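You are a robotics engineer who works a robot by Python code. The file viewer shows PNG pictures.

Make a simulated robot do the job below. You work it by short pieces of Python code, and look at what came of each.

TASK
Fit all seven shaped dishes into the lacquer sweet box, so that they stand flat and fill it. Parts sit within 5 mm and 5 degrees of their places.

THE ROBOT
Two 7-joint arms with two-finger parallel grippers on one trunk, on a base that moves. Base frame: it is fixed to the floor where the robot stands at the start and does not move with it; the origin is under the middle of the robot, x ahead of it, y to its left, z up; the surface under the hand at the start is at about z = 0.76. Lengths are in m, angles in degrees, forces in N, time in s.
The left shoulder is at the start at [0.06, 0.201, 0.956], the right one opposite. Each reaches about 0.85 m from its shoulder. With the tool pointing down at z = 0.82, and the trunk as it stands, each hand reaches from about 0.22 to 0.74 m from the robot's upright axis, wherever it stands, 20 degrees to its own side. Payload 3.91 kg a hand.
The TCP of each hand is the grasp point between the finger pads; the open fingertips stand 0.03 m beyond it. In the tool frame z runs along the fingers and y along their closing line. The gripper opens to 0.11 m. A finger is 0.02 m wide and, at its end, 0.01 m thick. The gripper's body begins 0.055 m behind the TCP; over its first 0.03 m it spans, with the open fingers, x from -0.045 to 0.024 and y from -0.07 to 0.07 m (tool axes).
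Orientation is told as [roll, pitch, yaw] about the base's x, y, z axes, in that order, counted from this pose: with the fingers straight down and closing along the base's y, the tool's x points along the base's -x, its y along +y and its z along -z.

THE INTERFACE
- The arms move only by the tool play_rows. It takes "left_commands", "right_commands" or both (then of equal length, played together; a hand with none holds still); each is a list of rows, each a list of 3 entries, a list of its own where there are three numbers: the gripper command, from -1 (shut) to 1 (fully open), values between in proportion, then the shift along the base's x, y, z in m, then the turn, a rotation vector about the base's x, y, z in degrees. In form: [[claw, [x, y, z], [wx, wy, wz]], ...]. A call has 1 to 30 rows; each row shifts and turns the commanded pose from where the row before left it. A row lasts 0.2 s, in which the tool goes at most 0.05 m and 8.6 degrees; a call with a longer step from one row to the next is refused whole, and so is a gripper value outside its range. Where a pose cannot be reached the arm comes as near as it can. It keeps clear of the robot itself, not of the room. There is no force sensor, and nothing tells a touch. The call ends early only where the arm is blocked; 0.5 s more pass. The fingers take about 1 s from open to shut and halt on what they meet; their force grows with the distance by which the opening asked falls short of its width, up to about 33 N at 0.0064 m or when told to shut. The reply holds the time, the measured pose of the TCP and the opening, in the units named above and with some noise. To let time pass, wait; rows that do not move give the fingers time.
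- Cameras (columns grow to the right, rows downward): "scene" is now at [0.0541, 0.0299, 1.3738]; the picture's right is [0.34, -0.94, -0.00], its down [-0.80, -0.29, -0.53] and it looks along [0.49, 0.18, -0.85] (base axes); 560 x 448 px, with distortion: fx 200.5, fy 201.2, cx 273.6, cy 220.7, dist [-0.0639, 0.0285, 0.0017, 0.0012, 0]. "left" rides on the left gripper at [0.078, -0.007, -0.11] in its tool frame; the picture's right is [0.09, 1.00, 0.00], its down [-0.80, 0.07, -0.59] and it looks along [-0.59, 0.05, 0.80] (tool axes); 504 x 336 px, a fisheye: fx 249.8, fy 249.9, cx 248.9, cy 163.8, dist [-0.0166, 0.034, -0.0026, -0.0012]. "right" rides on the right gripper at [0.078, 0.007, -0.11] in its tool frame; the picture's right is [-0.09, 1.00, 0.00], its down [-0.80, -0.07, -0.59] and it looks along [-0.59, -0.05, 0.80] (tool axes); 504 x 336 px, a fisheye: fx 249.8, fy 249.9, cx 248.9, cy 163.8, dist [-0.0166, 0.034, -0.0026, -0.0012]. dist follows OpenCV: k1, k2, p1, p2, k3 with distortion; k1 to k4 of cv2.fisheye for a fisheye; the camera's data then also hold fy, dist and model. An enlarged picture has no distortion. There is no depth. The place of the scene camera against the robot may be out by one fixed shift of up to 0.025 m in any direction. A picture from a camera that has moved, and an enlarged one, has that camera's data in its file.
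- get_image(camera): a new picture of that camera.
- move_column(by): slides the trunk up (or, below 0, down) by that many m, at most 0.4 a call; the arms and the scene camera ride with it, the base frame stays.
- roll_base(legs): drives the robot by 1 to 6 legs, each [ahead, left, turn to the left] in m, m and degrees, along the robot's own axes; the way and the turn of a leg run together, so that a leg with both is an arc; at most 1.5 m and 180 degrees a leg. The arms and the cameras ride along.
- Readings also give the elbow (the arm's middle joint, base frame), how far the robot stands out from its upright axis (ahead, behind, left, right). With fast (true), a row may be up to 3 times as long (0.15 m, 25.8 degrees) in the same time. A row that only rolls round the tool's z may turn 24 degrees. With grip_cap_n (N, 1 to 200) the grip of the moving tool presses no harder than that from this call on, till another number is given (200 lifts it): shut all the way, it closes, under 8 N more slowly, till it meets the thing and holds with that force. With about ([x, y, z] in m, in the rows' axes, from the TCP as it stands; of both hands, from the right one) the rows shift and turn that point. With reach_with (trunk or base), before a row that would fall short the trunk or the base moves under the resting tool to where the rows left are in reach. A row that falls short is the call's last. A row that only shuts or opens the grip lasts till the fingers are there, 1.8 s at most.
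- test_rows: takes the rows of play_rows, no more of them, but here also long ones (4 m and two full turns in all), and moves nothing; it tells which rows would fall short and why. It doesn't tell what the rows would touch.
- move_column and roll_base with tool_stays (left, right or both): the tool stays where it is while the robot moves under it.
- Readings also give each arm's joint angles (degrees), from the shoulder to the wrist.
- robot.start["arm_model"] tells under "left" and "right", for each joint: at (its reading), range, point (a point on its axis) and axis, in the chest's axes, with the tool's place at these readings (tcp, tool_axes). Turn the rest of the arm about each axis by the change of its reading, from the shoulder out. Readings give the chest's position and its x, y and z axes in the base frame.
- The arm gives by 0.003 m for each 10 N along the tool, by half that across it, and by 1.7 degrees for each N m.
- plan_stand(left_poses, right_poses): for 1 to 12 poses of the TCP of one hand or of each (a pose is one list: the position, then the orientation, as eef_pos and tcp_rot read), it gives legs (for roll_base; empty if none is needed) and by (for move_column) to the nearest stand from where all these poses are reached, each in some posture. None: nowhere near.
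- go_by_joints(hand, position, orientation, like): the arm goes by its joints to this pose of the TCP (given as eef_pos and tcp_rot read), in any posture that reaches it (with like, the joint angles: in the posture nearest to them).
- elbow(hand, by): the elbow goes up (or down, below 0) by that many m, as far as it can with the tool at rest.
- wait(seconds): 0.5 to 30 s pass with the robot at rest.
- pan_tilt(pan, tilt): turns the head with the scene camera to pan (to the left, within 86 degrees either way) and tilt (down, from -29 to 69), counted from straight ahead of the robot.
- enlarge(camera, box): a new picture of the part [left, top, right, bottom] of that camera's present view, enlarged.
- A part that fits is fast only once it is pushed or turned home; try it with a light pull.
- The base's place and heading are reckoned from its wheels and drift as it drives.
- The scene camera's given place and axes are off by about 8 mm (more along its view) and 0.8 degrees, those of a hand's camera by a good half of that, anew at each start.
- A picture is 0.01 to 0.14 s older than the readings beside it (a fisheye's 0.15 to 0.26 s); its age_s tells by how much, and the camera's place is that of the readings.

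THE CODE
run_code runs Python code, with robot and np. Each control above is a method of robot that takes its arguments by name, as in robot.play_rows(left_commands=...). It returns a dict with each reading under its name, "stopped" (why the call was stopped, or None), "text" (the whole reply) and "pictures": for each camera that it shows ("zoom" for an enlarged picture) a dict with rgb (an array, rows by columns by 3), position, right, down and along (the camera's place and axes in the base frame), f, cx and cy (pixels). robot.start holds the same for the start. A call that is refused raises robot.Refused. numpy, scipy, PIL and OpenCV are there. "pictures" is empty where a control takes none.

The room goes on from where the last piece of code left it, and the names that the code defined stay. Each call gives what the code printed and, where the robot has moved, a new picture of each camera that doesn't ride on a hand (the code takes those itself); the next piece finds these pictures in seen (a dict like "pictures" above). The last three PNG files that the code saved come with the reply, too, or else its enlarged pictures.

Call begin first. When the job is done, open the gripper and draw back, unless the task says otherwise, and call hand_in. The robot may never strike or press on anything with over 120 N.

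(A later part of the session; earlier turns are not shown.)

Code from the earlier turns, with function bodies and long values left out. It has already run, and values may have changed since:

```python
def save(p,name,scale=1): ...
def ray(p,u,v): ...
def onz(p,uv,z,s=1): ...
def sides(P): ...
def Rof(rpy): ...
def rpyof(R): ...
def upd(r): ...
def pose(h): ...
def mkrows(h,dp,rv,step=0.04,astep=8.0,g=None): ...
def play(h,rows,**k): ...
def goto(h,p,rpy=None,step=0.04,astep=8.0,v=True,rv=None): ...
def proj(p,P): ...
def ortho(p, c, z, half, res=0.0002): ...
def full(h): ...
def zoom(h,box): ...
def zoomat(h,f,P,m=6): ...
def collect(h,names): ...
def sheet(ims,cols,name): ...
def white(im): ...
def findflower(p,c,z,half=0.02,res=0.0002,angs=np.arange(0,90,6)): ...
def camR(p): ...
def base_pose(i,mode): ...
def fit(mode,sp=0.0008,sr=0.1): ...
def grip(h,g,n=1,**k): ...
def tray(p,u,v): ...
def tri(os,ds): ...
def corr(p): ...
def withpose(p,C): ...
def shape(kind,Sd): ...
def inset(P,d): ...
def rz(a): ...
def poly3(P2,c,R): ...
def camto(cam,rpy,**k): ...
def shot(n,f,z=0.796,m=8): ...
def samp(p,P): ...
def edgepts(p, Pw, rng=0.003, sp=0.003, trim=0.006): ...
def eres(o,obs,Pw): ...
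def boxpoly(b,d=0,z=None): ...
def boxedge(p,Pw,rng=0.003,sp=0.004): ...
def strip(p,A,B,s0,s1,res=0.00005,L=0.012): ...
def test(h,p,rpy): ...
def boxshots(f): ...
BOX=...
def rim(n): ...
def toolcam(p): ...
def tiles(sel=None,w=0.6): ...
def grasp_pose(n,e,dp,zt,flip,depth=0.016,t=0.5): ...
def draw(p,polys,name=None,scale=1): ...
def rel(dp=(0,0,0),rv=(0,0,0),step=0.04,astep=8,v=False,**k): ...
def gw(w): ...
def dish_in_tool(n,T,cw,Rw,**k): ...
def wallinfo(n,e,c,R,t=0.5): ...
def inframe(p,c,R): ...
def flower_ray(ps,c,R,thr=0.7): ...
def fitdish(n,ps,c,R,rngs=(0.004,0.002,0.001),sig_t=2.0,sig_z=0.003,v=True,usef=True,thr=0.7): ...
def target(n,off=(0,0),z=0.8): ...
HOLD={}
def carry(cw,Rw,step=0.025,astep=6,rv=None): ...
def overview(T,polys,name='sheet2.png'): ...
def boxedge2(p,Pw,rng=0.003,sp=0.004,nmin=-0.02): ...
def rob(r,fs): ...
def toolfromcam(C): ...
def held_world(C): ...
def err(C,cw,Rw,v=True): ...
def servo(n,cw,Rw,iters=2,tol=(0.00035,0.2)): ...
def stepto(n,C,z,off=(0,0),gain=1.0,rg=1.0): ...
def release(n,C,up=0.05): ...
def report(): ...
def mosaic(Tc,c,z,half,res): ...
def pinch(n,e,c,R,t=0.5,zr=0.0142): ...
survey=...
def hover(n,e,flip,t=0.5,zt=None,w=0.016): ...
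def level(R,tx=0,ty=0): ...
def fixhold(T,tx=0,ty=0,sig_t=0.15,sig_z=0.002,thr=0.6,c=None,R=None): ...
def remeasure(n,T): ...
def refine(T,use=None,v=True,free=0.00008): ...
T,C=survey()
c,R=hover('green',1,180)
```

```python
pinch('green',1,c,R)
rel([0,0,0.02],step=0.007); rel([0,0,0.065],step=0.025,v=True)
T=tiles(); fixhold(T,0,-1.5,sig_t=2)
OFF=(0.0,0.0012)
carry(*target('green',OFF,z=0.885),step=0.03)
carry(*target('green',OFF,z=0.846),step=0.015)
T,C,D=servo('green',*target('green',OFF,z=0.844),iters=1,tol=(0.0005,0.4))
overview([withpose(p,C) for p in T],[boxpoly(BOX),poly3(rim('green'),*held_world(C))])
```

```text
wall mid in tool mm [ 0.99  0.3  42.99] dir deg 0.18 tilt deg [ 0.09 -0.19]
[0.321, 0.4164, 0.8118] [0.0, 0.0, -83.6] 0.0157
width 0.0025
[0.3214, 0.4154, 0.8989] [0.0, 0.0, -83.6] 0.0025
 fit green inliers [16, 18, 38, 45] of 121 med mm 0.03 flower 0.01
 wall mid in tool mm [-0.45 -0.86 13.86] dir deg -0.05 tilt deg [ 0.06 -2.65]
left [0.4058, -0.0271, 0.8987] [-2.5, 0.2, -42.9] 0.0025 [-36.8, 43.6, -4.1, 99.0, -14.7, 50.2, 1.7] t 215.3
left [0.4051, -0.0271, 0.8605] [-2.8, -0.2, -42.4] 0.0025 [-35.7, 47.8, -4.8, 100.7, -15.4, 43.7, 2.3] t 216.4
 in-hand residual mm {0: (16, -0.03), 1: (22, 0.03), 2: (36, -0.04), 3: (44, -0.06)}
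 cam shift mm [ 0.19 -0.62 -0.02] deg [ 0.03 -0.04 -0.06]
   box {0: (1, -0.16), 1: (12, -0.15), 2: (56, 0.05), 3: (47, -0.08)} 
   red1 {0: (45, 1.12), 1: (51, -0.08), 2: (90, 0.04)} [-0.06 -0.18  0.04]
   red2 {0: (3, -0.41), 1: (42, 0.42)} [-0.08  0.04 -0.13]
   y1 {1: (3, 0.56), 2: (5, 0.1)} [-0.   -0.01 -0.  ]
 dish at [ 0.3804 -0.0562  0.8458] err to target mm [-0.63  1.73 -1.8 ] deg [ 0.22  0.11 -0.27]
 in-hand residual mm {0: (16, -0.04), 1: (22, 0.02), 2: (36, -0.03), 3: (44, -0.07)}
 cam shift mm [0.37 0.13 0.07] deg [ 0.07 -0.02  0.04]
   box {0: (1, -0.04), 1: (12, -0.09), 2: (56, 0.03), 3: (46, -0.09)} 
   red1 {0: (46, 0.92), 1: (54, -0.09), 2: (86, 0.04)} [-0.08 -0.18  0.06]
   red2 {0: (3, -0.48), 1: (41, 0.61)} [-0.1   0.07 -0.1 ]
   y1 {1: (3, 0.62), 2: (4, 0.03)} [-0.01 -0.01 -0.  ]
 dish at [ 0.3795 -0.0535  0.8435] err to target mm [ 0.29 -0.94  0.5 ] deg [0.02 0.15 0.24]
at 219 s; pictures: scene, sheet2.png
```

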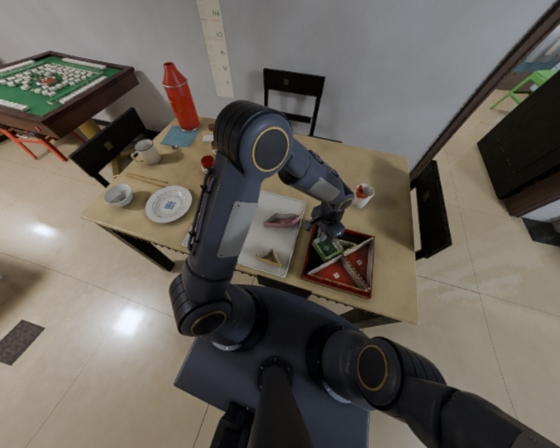

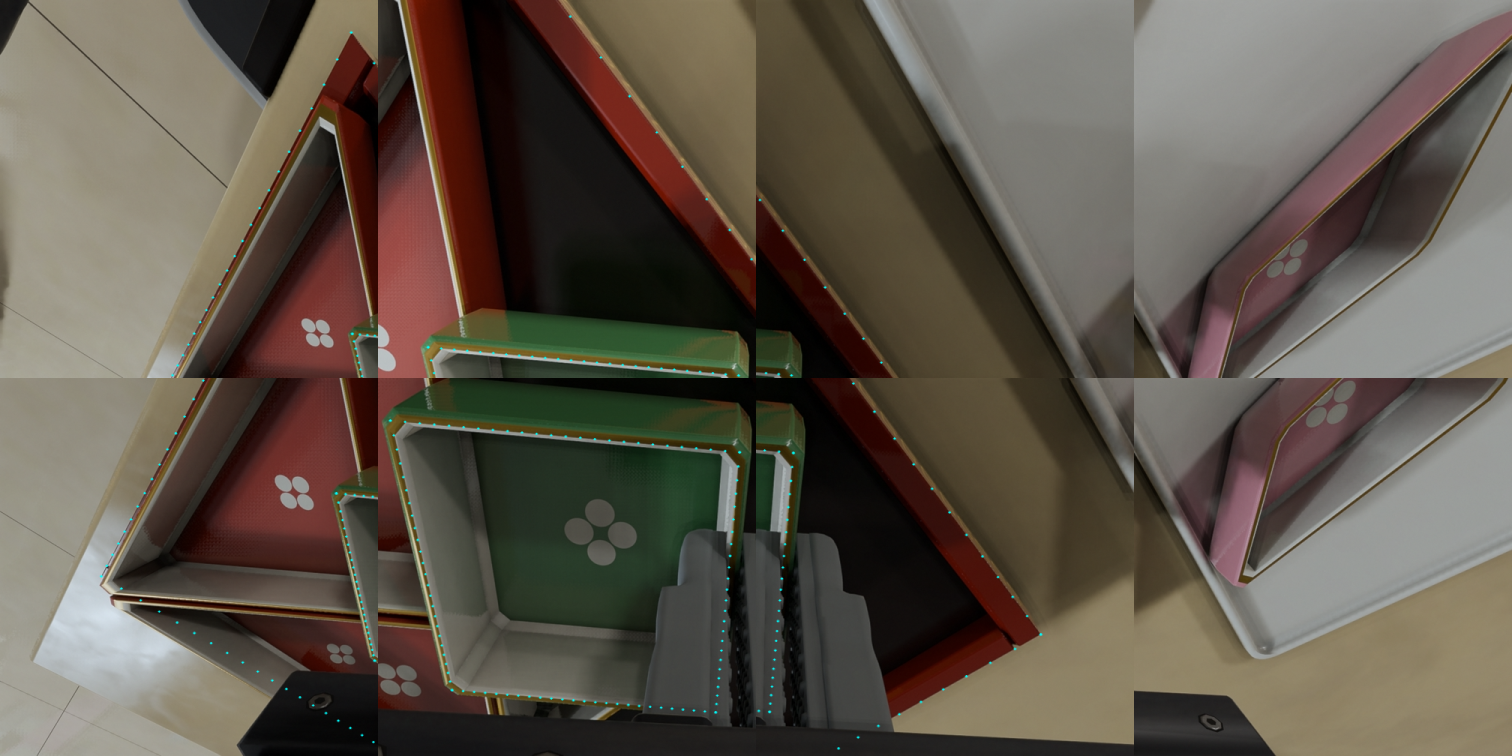

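```python
T,C,D=stepto('green',C,0.824,off=(-0.0003,0.0012),gain=0.7,rg=0.5)
T,C,D=stepto('green',C,0.811,off=(-0.0006,-0.0001),gain=0.7,rg=0.5)
overview([withpose(p,C) for p in T],[boxpoly(BOX),poly3(rim('green'),*held_world(C))])
```

```text
in-hand residual mm {0: (16, -0.05), 1: (22, 0.04), 2: (36, -0.03), 3: (44, -0.07)}
 cam shift mm [ 0.04 -1.23  0.36] deg [ 0.08 -0.09 -0.02]
   box {0: (1, 1.14), 1: (8, -0.22), 2: (55, 0.04), 3: (27, -0.09)} 
   red1 {0: (49, 0.75), 1: (50, -0.09), 2: (90, 0.01)} [-0.   -0.14  0.05]
   red2 {0: (3, -0.49), 1: (21, 1.01)} [-0.06  0.03 -0.05]
   y1 {1: (3, 0.55)} [-0.01 -0.01  0.  ]
 dish at [ 0.3795 -0.0539  0.8243] err to target mm [-0.02 -0.56 -0.29] deg [ 0.07 -0.26  0.23]
 in-hand residual mm {0: (16, -0.05), 1: (22, 0.04), 2: (36, -0.03), 3: (44, -0.07)}
 cam shift mm [-0.35 -0.52 -0.42] deg [ 0.09 -0.18 -0.03]
   box {0: (1, -0.11), 1: (4, -0.07), 2: (55, -0.01), 3: (26, 0.39)} 
   red1 {0: (48, 0.62), 1: (89, 0.04), 2: (87, -0.03)} [0.19 0.   0.03]
   red2 {1: (21, 1.1)} [-0.04  0.04 -0.06]
   y1 {0: (15, -0.03), 1: (1, 0.45)} [ 0.01 -0.01 -0.  ]
 dish at [ 0.3792 -0.0553  0.811 ] err to target mm [ 0.08 -0.52 -0.01] deg [ 0.03 -0.17  0.21]
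at 223 s; pictures: scene, sheet2.png
```

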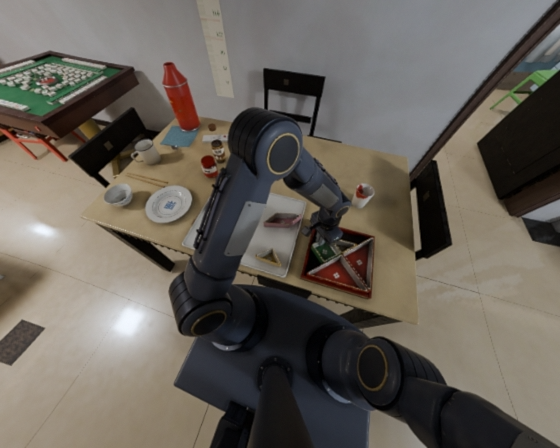

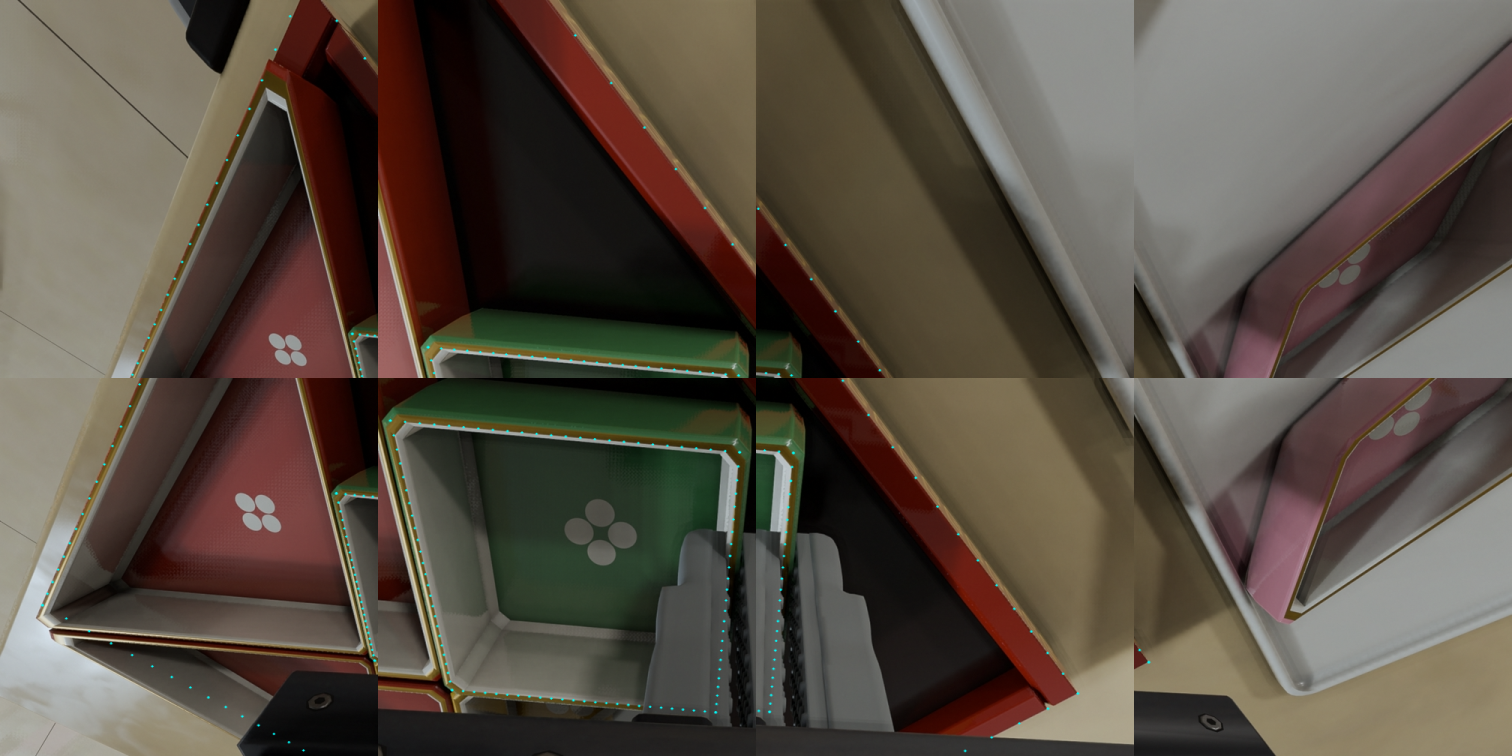

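```python
T,C,D=stepto('green',C,0.8052,off=(-0.0007,-0.0005),gain=0.8,rg=0.5)
c,R=held_world(C)
if c[2]<0.8068:
    release('green',C); T,C=survey()
```

```text
in-hand residual mm {0: (16, 0.07), 1: (22, 0.11), 2: (36, -0.06), 3: (44, 0.01)}
 cam shift mm [-0.53 -0.61 -0.01] deg [ 0.16 -0.18  0.01]
   box {0: (1, 0.13), 1: (2, -0.06), 2: (54, -0.01), 3: (25, 0.59)} 
   red1 {0: (47, 0.34), 1: (82, 0.07), 2: (88, -0.03)} [0.16 0.   0.07]
   red2 {1: (21, 1.35)} [-0.03  0.03 -0.05]
   y1 {0: (14, 0.03)} [-0.01  0.01 -0.  ]
 dish at [ 0.3791 -0.0559  0.8053] err to target mm [ 0.08 -0.29 -0.15] deg [-0.28  0.32 -0.26]
0.0135
 cam shift mm [0.89 0.07 0.09] deg [0.03 0.11 0.01]
   box {0: (110, -0.01), 1: (59, 0.01), 2: (59, -0.03), 3: (60, 0.02)} 
   red1 {0: (57, 0.0), 1: (70, -0.01), 2: (73, -0.01)} [-0.02  0.02 -0.01]
   red2 {0: (45, 0.02), 1: (62, 0.01), 2: (130, 0.01)} [-0.02  0.02 -0.  ]
   y1 {0: (27, 0.01), 1: (19, 0.03), 2: (34, 0.02)} [-0.02  0.02 -0.  ]
   green {0: (26, 0.06), 1: (20, 0.04), 2: (31, 0.04), 3: (42, 0.02)} [0.26 0.74 0.1 ]
red1 off mm [-0.93  0.05] deg 0.04
red2 off mm [-0.86 -0.71] deg -0.06
y1 off mm [-1.46 -0.62] deg 0.12
green off mm [-0.48  0.52] deg 0.36
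at 230 s; pictures: scene, a.png
```

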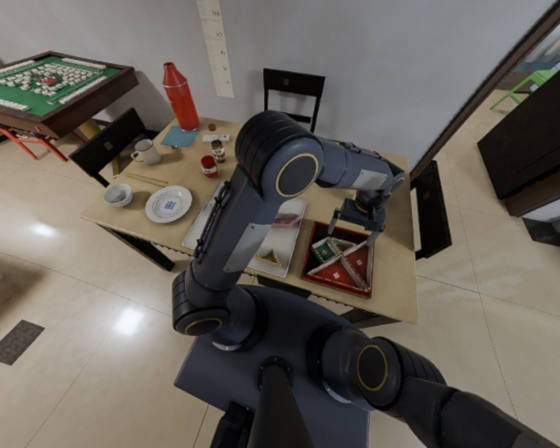

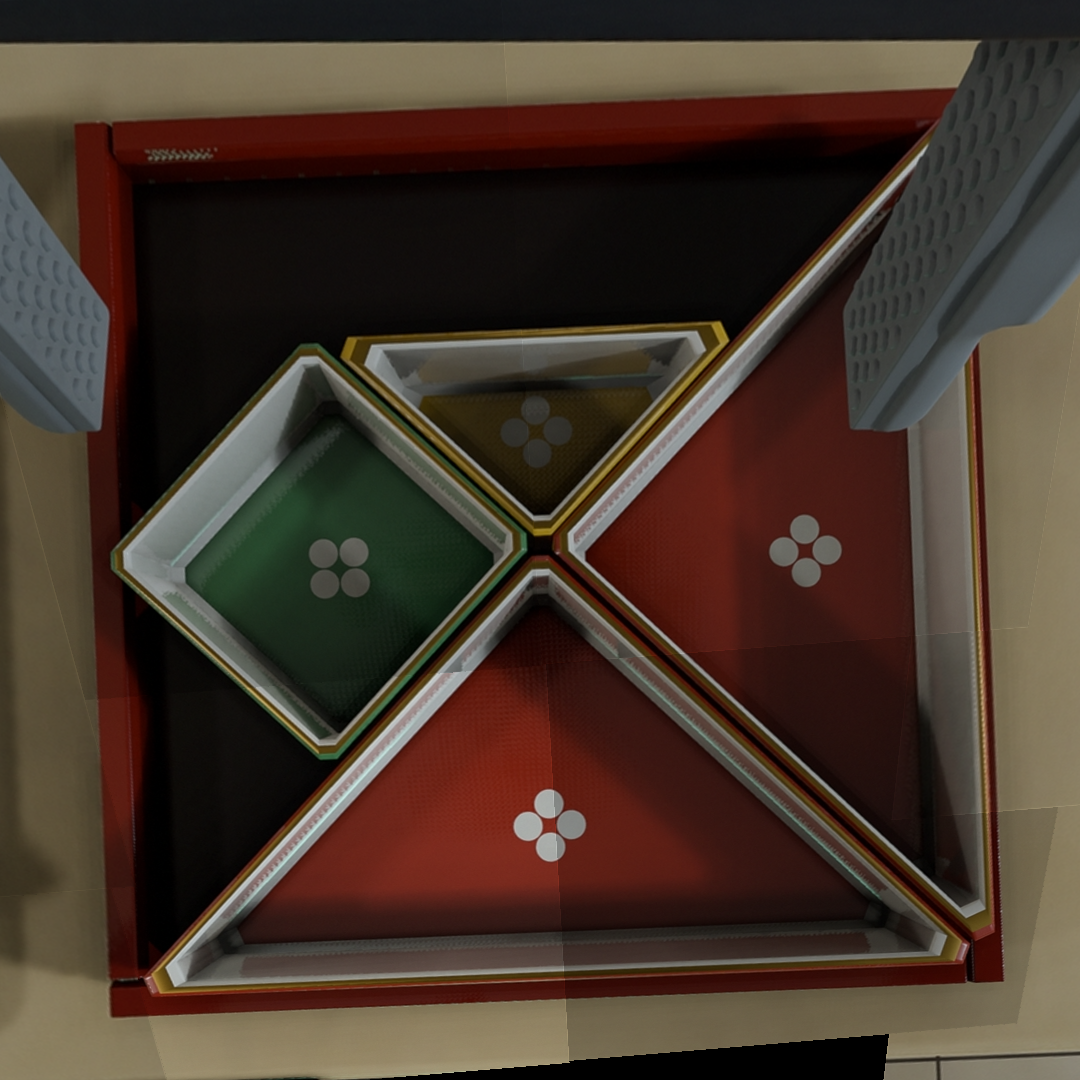

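```python
c,R=hover('y2',2,180)
```

```text
[0.2718 0.1311 0.8127] 89.23326653718419
left [0.2718, 0.1284, 0.9198] [0.2, 0.0, 88.9] 0.0154 [-71.2, 16.5, -50.8, 136.2, -9.0, 41.1, 117.1] t 232.9
left [0.2718, 0.1337, 0.8431] [0.1, -0.2, 89.4] 0.0154 [-52.7, 32.8, -38.5, 140.3, 1.6, 19.5, 105.5] t 234.2
 fit y2 inliers [26, 10, 64] of 100 med mm 0.033 flower 0.01
 wall mid in tool mm [ 3.13 -1.1  44.15] dir deg -0.07 tilt deg [ 0.02 -0.03]
at 235 s; pictures: scene, sheet2.png
```

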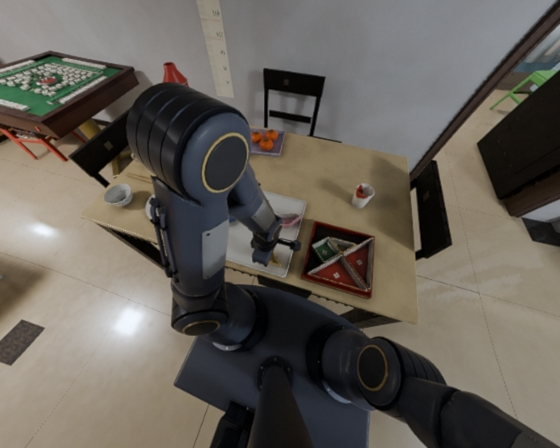

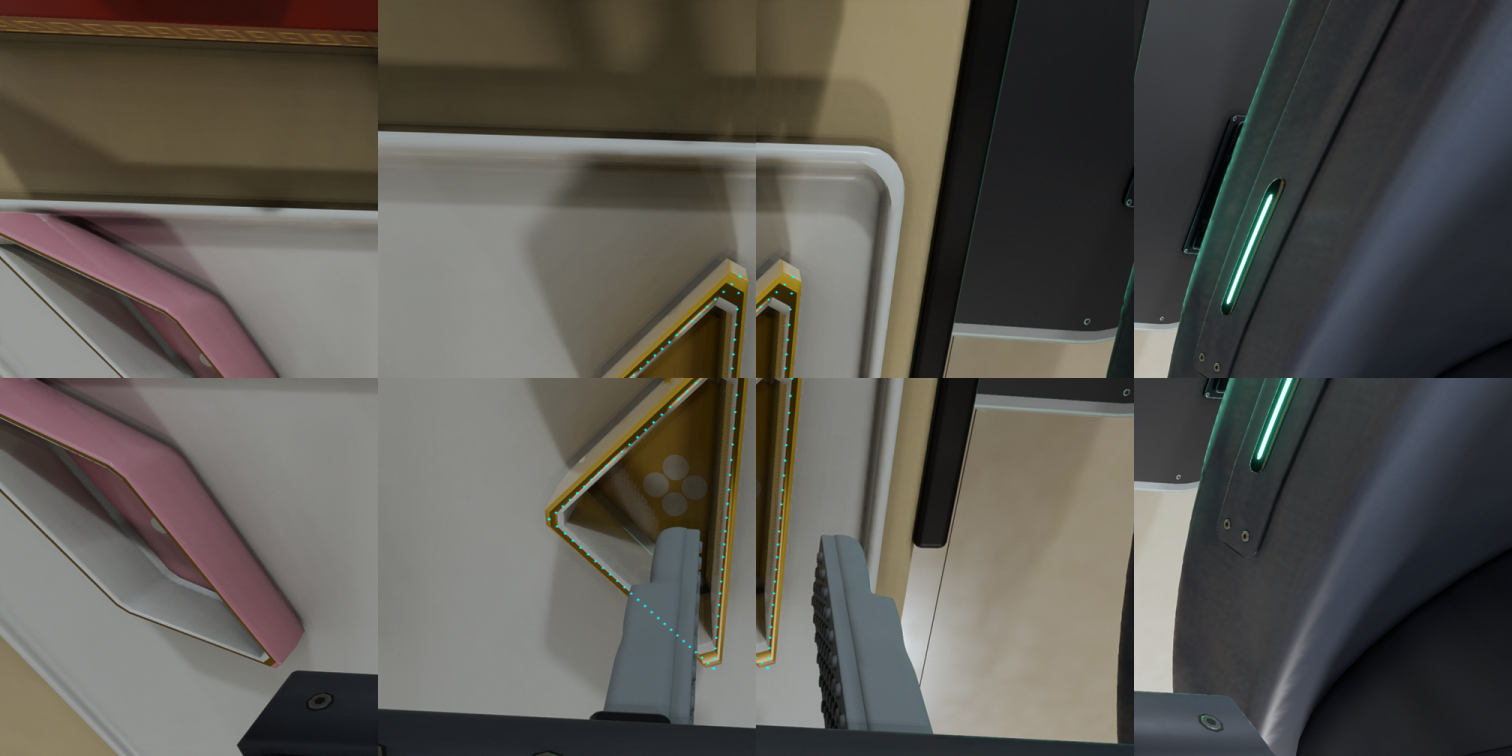

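```python
def pinch(n,e,c,R,t=0.5,zr=0.0145,xo=0):
    m,d=wallinfo(n,e,c,R,t); tp,tR=pose('left')
    sh=np.array([m[0]-xo,m[1],m[2]-zr]); rel(tR@sh,step=0.008,v=True)
    w=grip('left',-1); print('width',w)
    HOLD.clear(); HOLD.update(n=n,e=e,t=t,c=c-sh,R=R)
pinch('y2',2,c,R,xo=0.004)
rel([0,0,0.02],step=0.007); rel([0.01,0,0.065],step=0.025,v=True)
T=tiles(); fixhold(T,0,-0.5,sig_t=0.3,thr=0.4)
overview([toolcam(p) for p in T],[poly3(rim('y2'),HOLD['c'],HOLD['R'])])
```

```text
wall mid in tool mm [ 3.13 -1.1  44.15] dir deg -0.07 tilt deg [ 0.02 -0.03]
[0.2717, 0.134, 0.813] [0.1, -0.2, 89.4] 0.0154
width 0.0025
[0.2827, 0.1331, 0.8983] [0.1, 0.0, 89.3] 0.0026
 fit y2 inliers [23, 12, 35] of 80 med mm 0.025 flower 0.01
 wall mid in tool mm [ 3.72 -0.27 14.58] dir deg -0.05 tilt deg [-0.01 -0.53]
at 240 s; pictures: scene, sheet2.png
```

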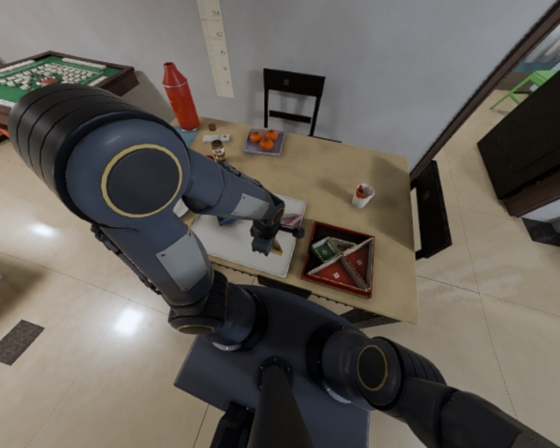

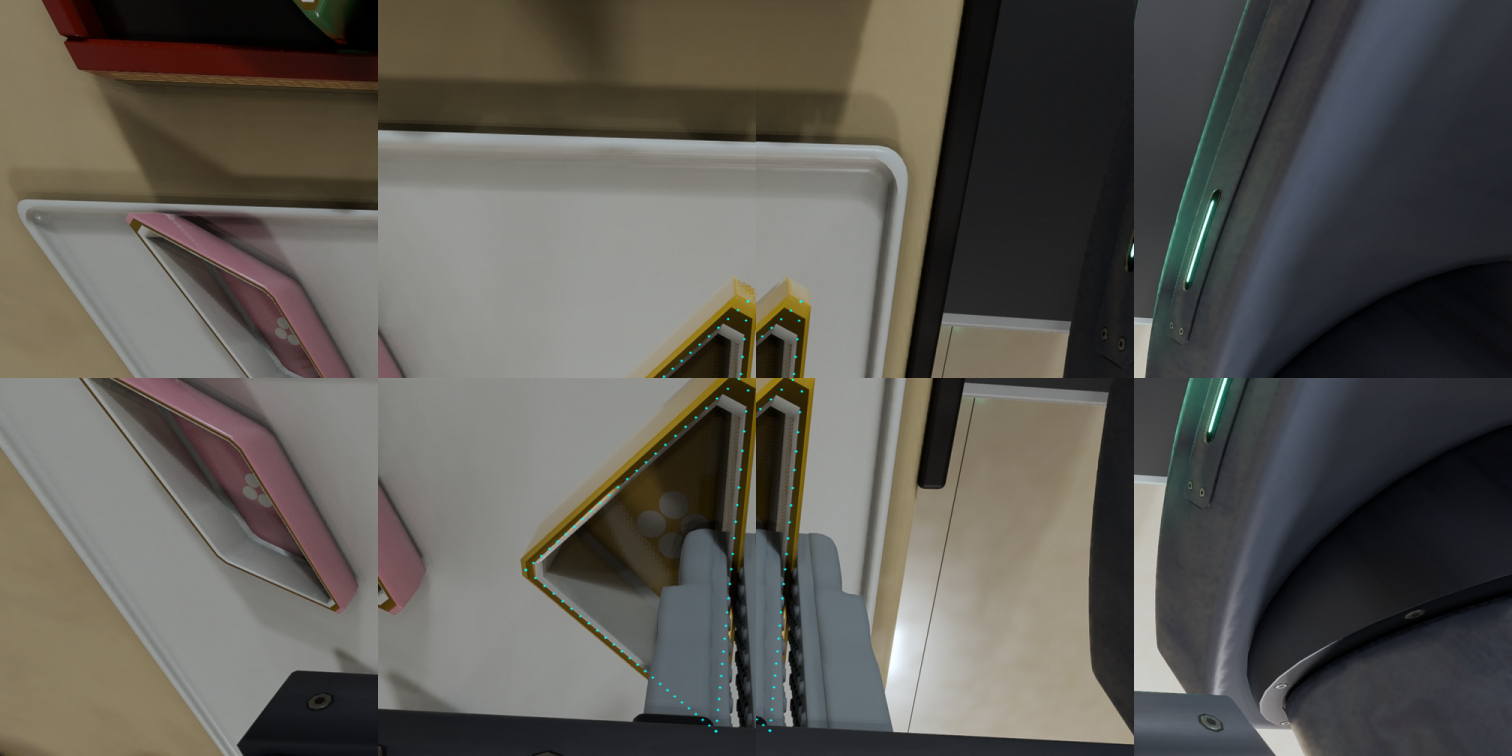

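```python
edgepts_old=edgepts
def edgepts(p,Pw,rng=0.003,sp=0.003,trim=0.006):
    n=len(Pw); nz=np.cross(Pw[1]-Pw[0],Pw[2]-Pw[1]); nz/=np.linalg.norm(nz); out=[]
    ds=0.0001; s=np.arange(-rng-0.0016,rng+0.0016+1e-9,ds)
    for e in range(n):
        A,B=Pw[e],Pw[(e+1)%n]; L=np.linalg.norm(B-A); t=(B-A)/L; N=np.cross(nz,t)
        for u in np.arange(trim,L-trim,sp):
            Q=A+t*(u+np.array([-.0006,0,.0006]))[:,None,None]+s[None,:,None]*N
            c,ok=samp(p,Q)
            if not ok.all(): continue
            c=c.mean(0)+3; w=c.min(1)/c.max(1)
            gold=np.clip((np.minimum(c[:,0],c[:,1]*1.45)-c[:,2])/c.max(1),0,1)*(c[:,0]>c[:,1]*1.05)
            k=6; idx=np.arange(16,len(s)-16)
            sc=(w[idx+k]-w[idx-k])*(gold[idx-k]>0.3)*(w[idx+k]>0.72)*(w[idx+9]>0.72)
            if sc.max()<0.25: continue
            j=idx[sc.argmax()]
            # skip glints: a bright spot in the gold band
            if c[j-16:j-3,0].max()>1.25*c[j+4:j+10,0].max() and w[j-16:j-3].max()>0.5: continue
            lo=j-7; g=np.clip(np.diff(c[lo:j+8,2]),0,None)**2
            if g.sum()<=0: continue
            off=(g*(s[lo:lo+len(g)]+ds/2)).sum()/g.sum()
            X=A+t*u+off*N; d=X-p['position']; out.append((e,d/np.linalg.norm(d)))
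    return out
OFF=(-0.0009,0.003)
carry(*target('y2',OFF,z=0.885),step=0.03)
carry(*target('y2',OFF,z=0.846),step=0.015)
T,C,D=servo('y2',*target('y2',OFF,z=0.844),iters=1,tol=(0.0005,0.4))
overview([withpose(p,C) for p in T],[boxpoly(BOX),poly3(rim('y2'),*held_world(C))])
```

```text
left [0.3256, -0.0012, 0.8987] [-0.8, -0.2, 2.2] 0.0026 [-50.3, 35.0, -14.0, 117.2, -10.9, 40.9, 49.1] t 243.4
left [0.3258, -0.003, 0.8601] [-0.4, 0.1, 2.1] 0.0026 [-49.2, 41.1, -14.1, 118.2, -11.1, 34.2, 49.6] t 244.4
 in-hand residual mm {0: (14, 0.01), 1: (1, 0.0), 2: (40, -0.06)}
 cam shift mm [-0.26 -0.32 -0.24] deg [-0.08 -0.03  0.05]
   box {0: (2, -0.9), 1: (1, -0.41), 2: (31, 0.07), 3: (61, 0.06)} 
   red1 {0: (68, -0.02), 1: (62, -0.02), 2: (73, -0.1)} [ 0.25 -0.03 -0.04]
   red2 {0: (45, 0.0), 1: (8, -0.84), 2: (72, -0.01)} [ 0.02 -0.02 -0.04]
   y1 {0: (4, 0.08), 1: (16, 0.5)} [-0.08 -0.06 -0.01]
   green {0: (16, 0.05), 1: (3, -0.04), 3: (26, -0.09)} [ 0.07  0.02 -0.01]
 dish at [ 0.3222 -0.0188  0.8453] err to target mm [ 0.15  0.52 -1.32] deg [-0.12 -0.12  0.06]
 in-hand residual mm {0: (13, 0.03), 1: (1, -0.01), 2: (41, -0.05)}
 cam shift mm [ 0.27  0.04 -0.36] deg [-0.07 -0.01  0.01]
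   box {0: (2, -0.8), 1: (1, -0.3), 2: (36, 0.05), 3: (60, 0.08)} 
   red1 {0: (68, -0.02), 1: (63, -0.02), 2: (71, -0.09)} [ 0.22 -0.03 -0.03]
   red2 {0: (45, 0.0), 1: (11, -0.81), 2: (73, -0.01)} [ 0.04 -0.   -0.03]
   y1 {0: (7, -0.02), 1: (18, 0.5)} [-0.06 -0.07 -0.01]
   green {0: (16, 0.06), 1: (3, -0.04), 3: (27, -0.08)} [ 0.06  0.01 -0.01]
 dish at [ 0.3223 -0.0179  0.8447] err to target mm [ 0.11 -0.41 -0.68] deg [-0.14 -0.1   0.03]
at 246 s; pictures: scene, sheet2.png
```

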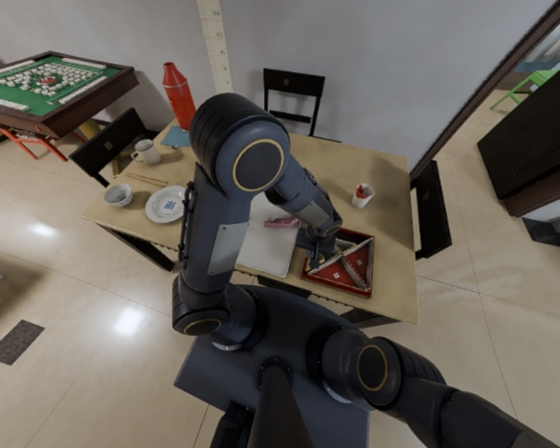

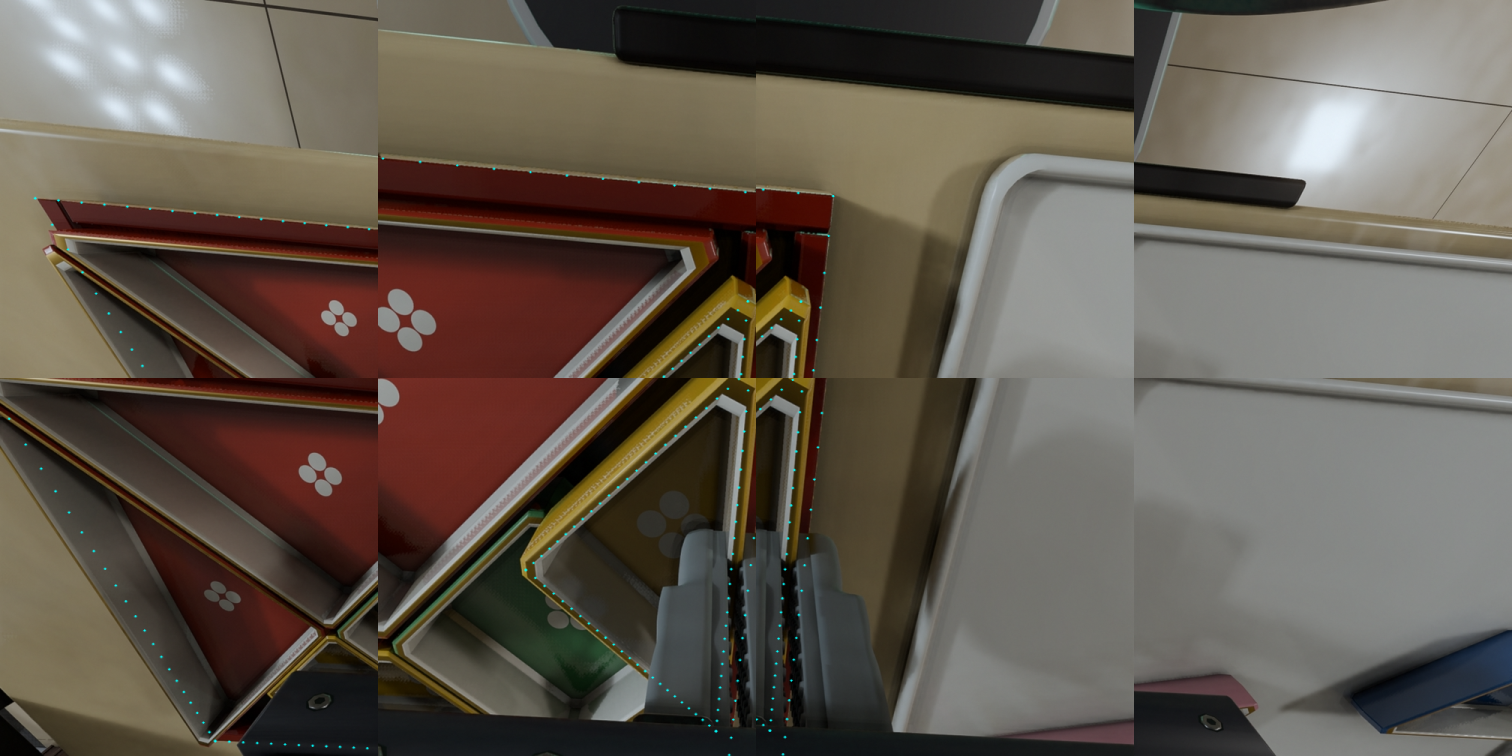

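```python
T,C,D=stepto('y2',C,0.823,off=(-0.0009,0.002),gain=0.8,rg=0.5)
T,C,D=stepto('y2',C,0.821,off=(-0.0009,-0.0002),gain=0.9,rg=0.5)
overview([withpose(p,C) for p in T],[boxpoly(BOX),poly3(rim('y2'),*held_world(C))])
```

```text
in-hand residual mm {0: (12, 0.06), 1: (4, -0.03), 2: (39, -0.11)}
 cam shift mm [ 0.58  0.12 -0.51] deg [-0.03 -0.04  0.05]
   box {0: (1, 1.18), 2: (17, 0.07), 3: (60, 0.09)} 
   red1 {0: (58, -0.03), 1: (59, -0.03), 2: (69, -0.09)} [ 0.21 -0.04 -0.06]
   red2 {0: (32, -0.0), 1: (23, -0.78), 2: (51, -0.01)} [ 0.06 -0.02 -0.03]
   y1 {1: (6, 0.73)} [-0.02 -0.02 -0.01]
   green {0: (3, 0.11), 3: (29, -0.08)} [ 0.05  0.04 -0.01]
 dish at [ 0.3225 -0.0195  0.8227] err to target mm [-0.06  0.19  0.32] deg [-0.17 -0.05  0.04]
 in-hand residual mm {0: (12, 0.08), 1: (2, -0.01), 2: (39, -0.13)}
 cam shift mm [ 0.4   0.41 -0.4 ] deg [-0.01 -0.04  0.  ]
   box {0: (1, 1.13), 2: (18, 0.05), 3: (60, 0.08)} 
   red1 {0: (58, -0.02), 1: (61, -0.03), 2: (67, -0.09)} [ 0.21 -0.05 -0.06]
   red2 {0: (26, -0.0), 1: (20, -0.76), 2: (47, -0.02)} [ 0.04 -0.02 -0.03]
   y1 {1: (1, 0.68)} [-0. -0.  0.]
   green {0: (2, 0.1), 3: (30, -0.08)} [ 0.05  0.04 -0.01]
 dish at [ 0.3225 -0.0212  0.8217] err to target mm [-0.01 -0.25 -0.67] deg [-0.18 -0.07  0.05]
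at 249 s; pictures: scene, sheet2.png
```

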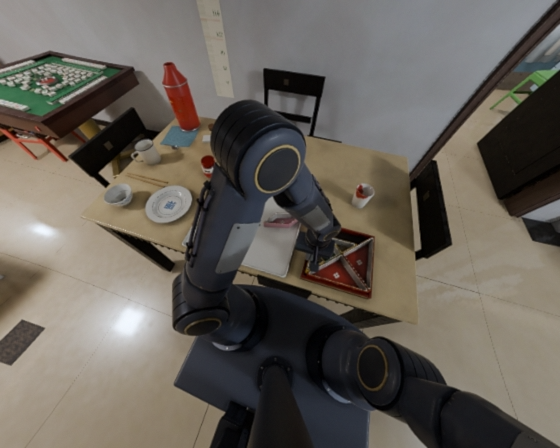

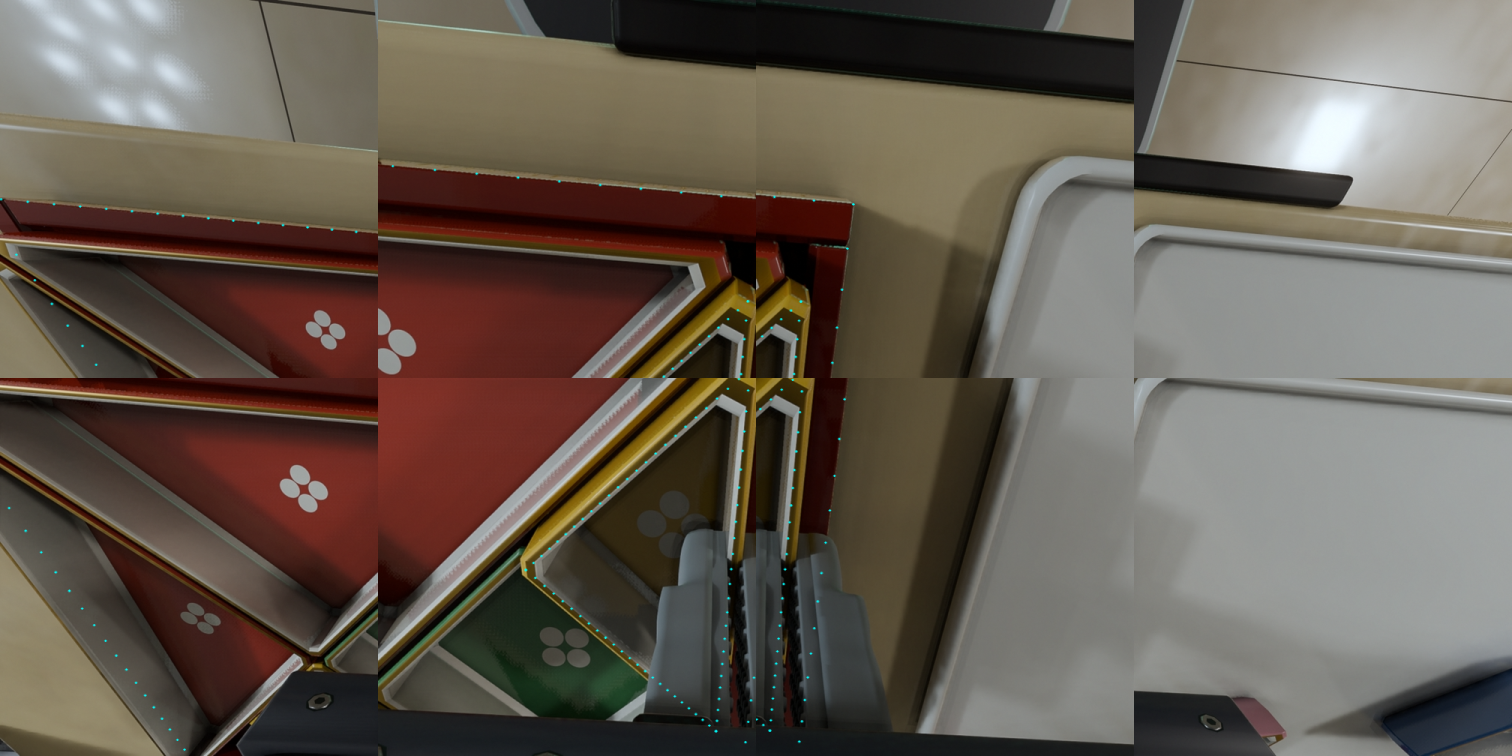

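```python
T,C,D=stepto('y2',C,0.812,off=(-0.0009,-0.0003),gain=0.8,rg=0.3)
c,R=held_world(C)
if c[2]<0.8135:
    T,C,D=stepto('y2',C,0.8052,off=(-0.0009,-0.0003),gain=0.6,rg=0.3)
    c,R=held_world(C)
    if c[2]<0.8068:
        release('y2',C); T,C=survey()
```

```text
in-hand residual mm {0: (7, 0.1), 1: (6, -0.08), 2: (38, -0.15)}
 cam shift mm [ 0.27  0.5  -0.16] deg [-0.02 -0.05  0.08]
   box {0: (1, 0.16), 2: (16, 0.05), 3: (59, 0.08)} 
   red1 {0: (52, -0.05), 1: (59, -0.04), 2: (63, -0.11)} [ 0.18 -0.03 -0.08]
   red2 {0: (18, 0.0), 1: (17, -0.74), 2: (30, 0.01)} [ 0.04 -0.04 -0.  ]
   y1 {} [-0. -0. -0.]
   green {2: (12, -0.04), 3: (29, -0.08)} [ 0.06  0.02 -0.01]
 dish at [ 0.3222 -0.0216  0.8119] err to target mm [0.27 0.05 0.08] deg [0.2  0.1  0.05]
 in-hand residual mm {0: (15, 0.11), 1: (12, -0.08), 2: (38, -0.15)}
 cam shift mm [ 0.52  0.1  -0.81] deg [-0.02 -0.05  0.02]
   box {2: (15, 0.05), 3: (58, 0.09)} 
   red1 {0: (47, -0.05), 1: (58, -0.03), 2: (59, -0.1)} [ 0.18 -0.03 -0.08]
   red2 {0: (12, 0.02), 1: (8, -0.73), 2: (26, 0.02)} [ 0.03 -0.02 -0.  ]
   y1 {} [-0. -0.  0.]
   green {2: (12, -0.08), 3: (27, -0.09)} [ 0.08  0.02 -0.01]
 dish at [ 0.322  -0.0219  0.8056] err to target mm [ 0.47  0.38 -0.43] deg [0.23 0.1  0.05]
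0.0143
 cam shift mm [ 1.24  0.17 -0.22] deg [-0.    0.08  0.01]
   box {0: (110, -0.01), 1: (59, 0.01), 2: (61, -0.05), 3: (60, 0.02)} 
   red1 {0: (57, -0.0), 1: (70, -0.01), 2: (72, -0.01)} [-0.02  0.02 -0.  ]
   red2 {0: (44, 0.03), 1: (61, 0.02), 2: (87, 0.01)} [-0.02  0.02 -0.01]
   y1 {0: (26, 0.01), 1: (17, 0.04), 2: (34, 0.02)} [-0.01  0.02 -0.01]
   green {0: (26, 0.06), 1: (20, 0.04), 2: (30, 0.05), 3: (41, 0.02)} [-0.02  0.01 -0.  ]
   y2 {0: (18, 0.13), 1: (28, 0.1), 2: (31, 0.09)} [0.19 0.05 0.4 ]
red1 off mm [-0.94  0.07] deg 0.03
red2 off mm [-0.88 -0.7 ] deg -0.07
y1 off mm [-1.47 -0.6 ] deg 0.11
green off mm [-0.49  0.54] deg 0.36
y2 off mm [-1.2  -0.62] deg 0.35
at 258 s; pictures: scene, a.png
```

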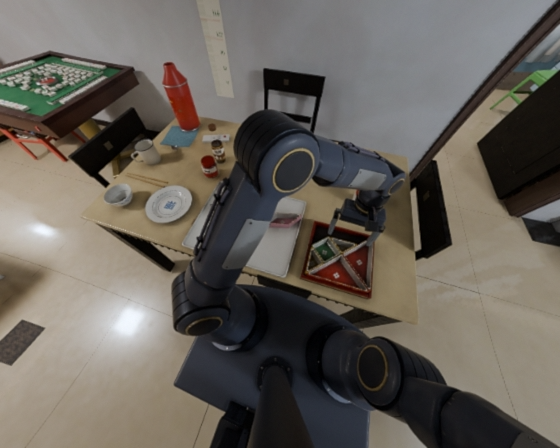

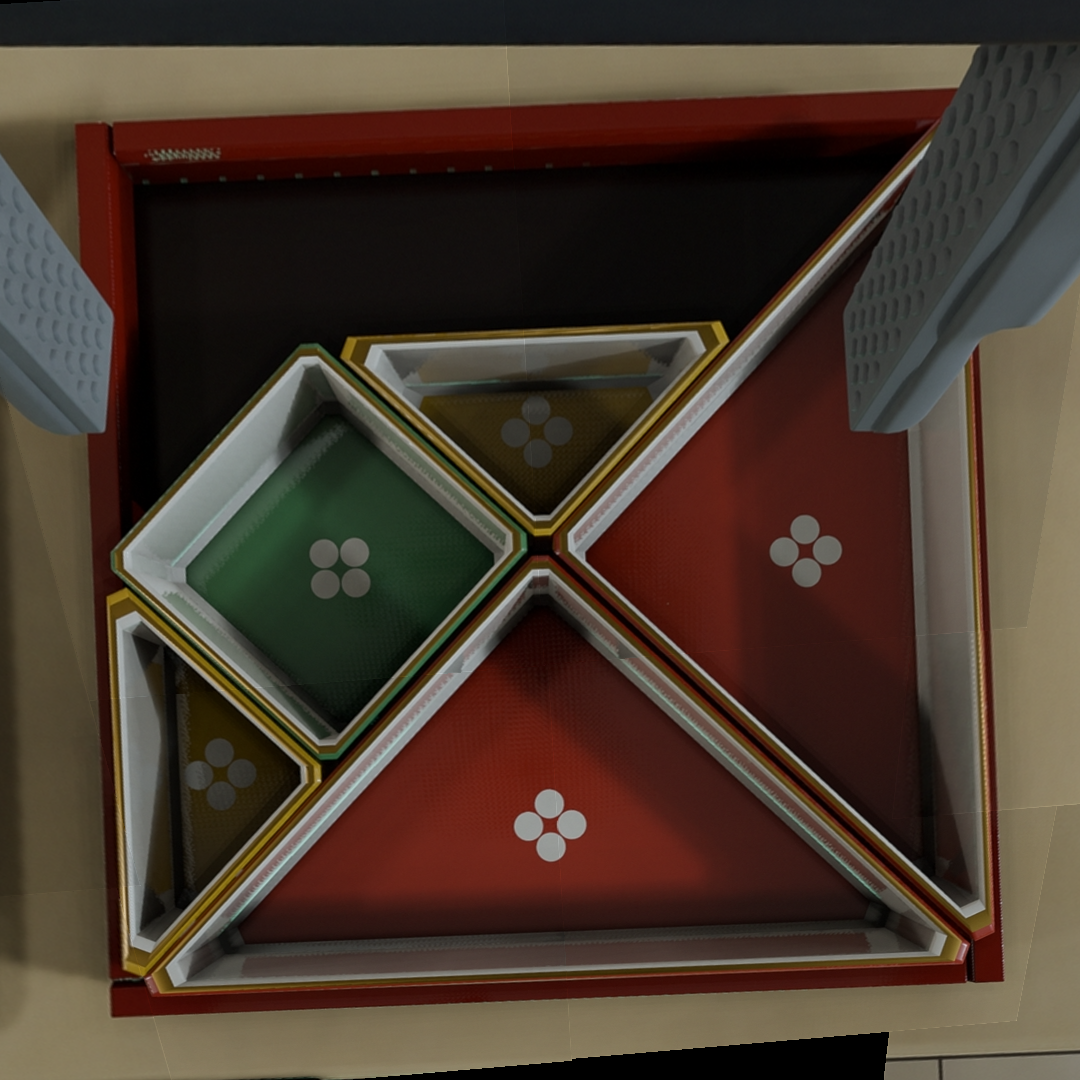

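```python
c,R=hover('pink',2,180,t=0.7)
```

```text
[0.4788 0.1378 0.8127] -73.81595657532353
left [0.4788, 0.1364, 0.9207] [0.0, 0.2, -74.1] 0.0158 [-11.1, 35.0, 2.3, 96.2, -25.4, 56.4, -45.6] t 260.9
left [0.4779, 0.1388, 0.8415] [-0.1, -0.2, -73.5] 0.0158 [-9.1, 43.3, -0.2, 99.1, -28.4, 44.5, -42.9] t 262.1
 fit pink inliers [35, 3, 58, 27] of 123 med mm 0.03 flower 0.04
 wall mid in tool mm [ 0.02  1.44 42.97] dir deg 0.01 tilt deg [ 0.2 -0.1]
at 263 s; pictures: scene, sheet2.png
```

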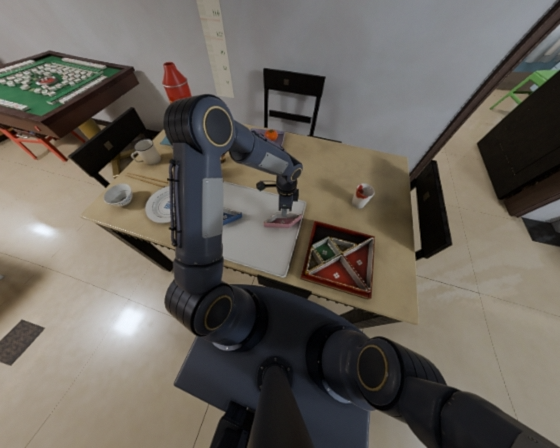

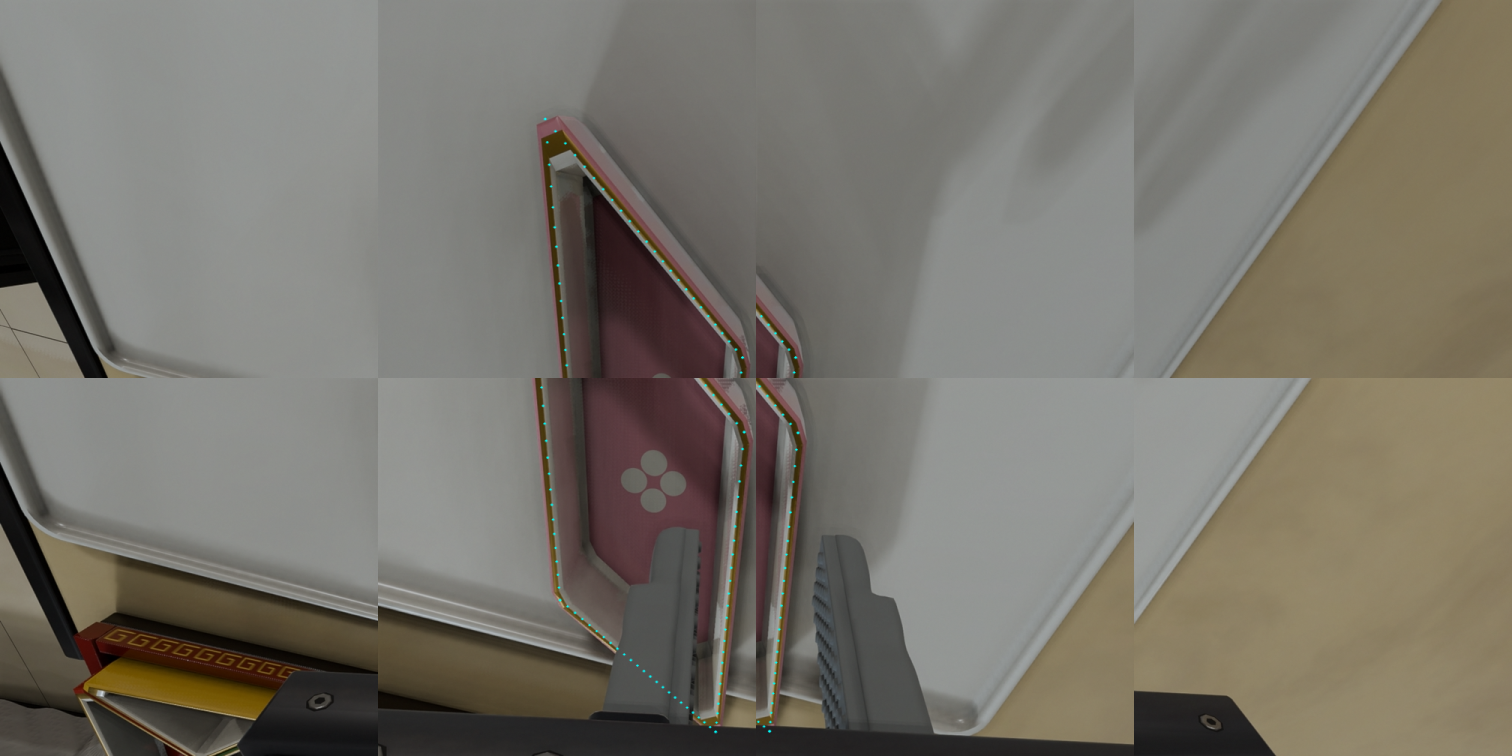

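```python
pinch('pink',2,c,R,t=0.7)
rel([0,0,0.02],step=0.007); rel([0,0,0.065],step=0.025,v=True)
T=tiles(); fixhold(T,0,-1.5,sig_t=1.5)
OFF=(0.0015,0.0)
carry(*target('pink',OFF,z=0.885),step=0.03)
carry(*target('pink',OFF,z=0.846),step=0.015)
T,C,D=servo('pink',*target('pink',OFF,z=0.844),iters=1,tol=(0.0005,0.4))
overview([withpose(p,C) for p in T],[boxpoly(BOX),poly3(rim('pink'),*held_world(C))])
```

```text
wall mid in tool mm [ 0.02  1.44 42.97] dir deg 0.01 tilt deg [ 0.2 -0.1]
[0.4796, 0.1384, 0.8139] [-0.1, -0.2, -73.6] 0.0158
width 0.0028
[0.4788, 0.1375, 0.9] [-0.2, -0.2, -73.6] 0.0027
 fit pink inliers [28, 1, 18, 23] of 76 med mm 0.024 flower 0.01
 wall mid in tool mm [-0.53 -0.19 14.46] dir deg -0.28 tilt deg [ 0.44 -0.4 ]
left [0.494, -0.1363, 0.8983] [-0.4, 0.5, -87.9] 0.0027 [-34.1, 64.8, 8.7, 62.6, -25.4, 68.7, -36.5] t 269.7
left [0.4923, -0.1378, 0.8608] [-0.3, 0.6, -88.0] 0.0027 [-33.5, 67.8, 8.0, 64.0, -26.1, 64.3, -35.7] t 271.2
 in-hand residual mm {0: (20, -0.01), 1: (1, -0.04), 2: (29, -0.12), 3: (24, -0.08)}
 cam shift mm [ 0.04 -0.6  -0.65] deg [-0.11  0.09  0.08]
   box {1: (28, 0.17)} 
   red1 {0: (19, -0.01), 1: (46, -0.01), 2: (59, -0.01)} [0.02 0.   0.02]
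   red2 {0: (39, 0.02), 1: (57, 0.08), 2: (39, -0.0)} [-0.09  0.18  0.  ]
   y1 {0: (42, -0.01), 1: (37, 0.02)} [-0.04 -0.05  0.  ]
   green {0: (42, -0.02), 1: (17, -0.1), 2: (15, -0.15), 3: (28, 0.0)} [-0.06 -0.09 -0.  ]
   y2 {0: (9, 0.15), 1: (14, -0.0)} [-0.04 -0.04 -0.01]
 dish at [ 0.4674 -0.1351  0.8463] err to target mm [-0.28  0.34 -2.29] deg [-0.03 -0.01 -0.05]
at 272 s; pictures: scene, sheet2.png
```

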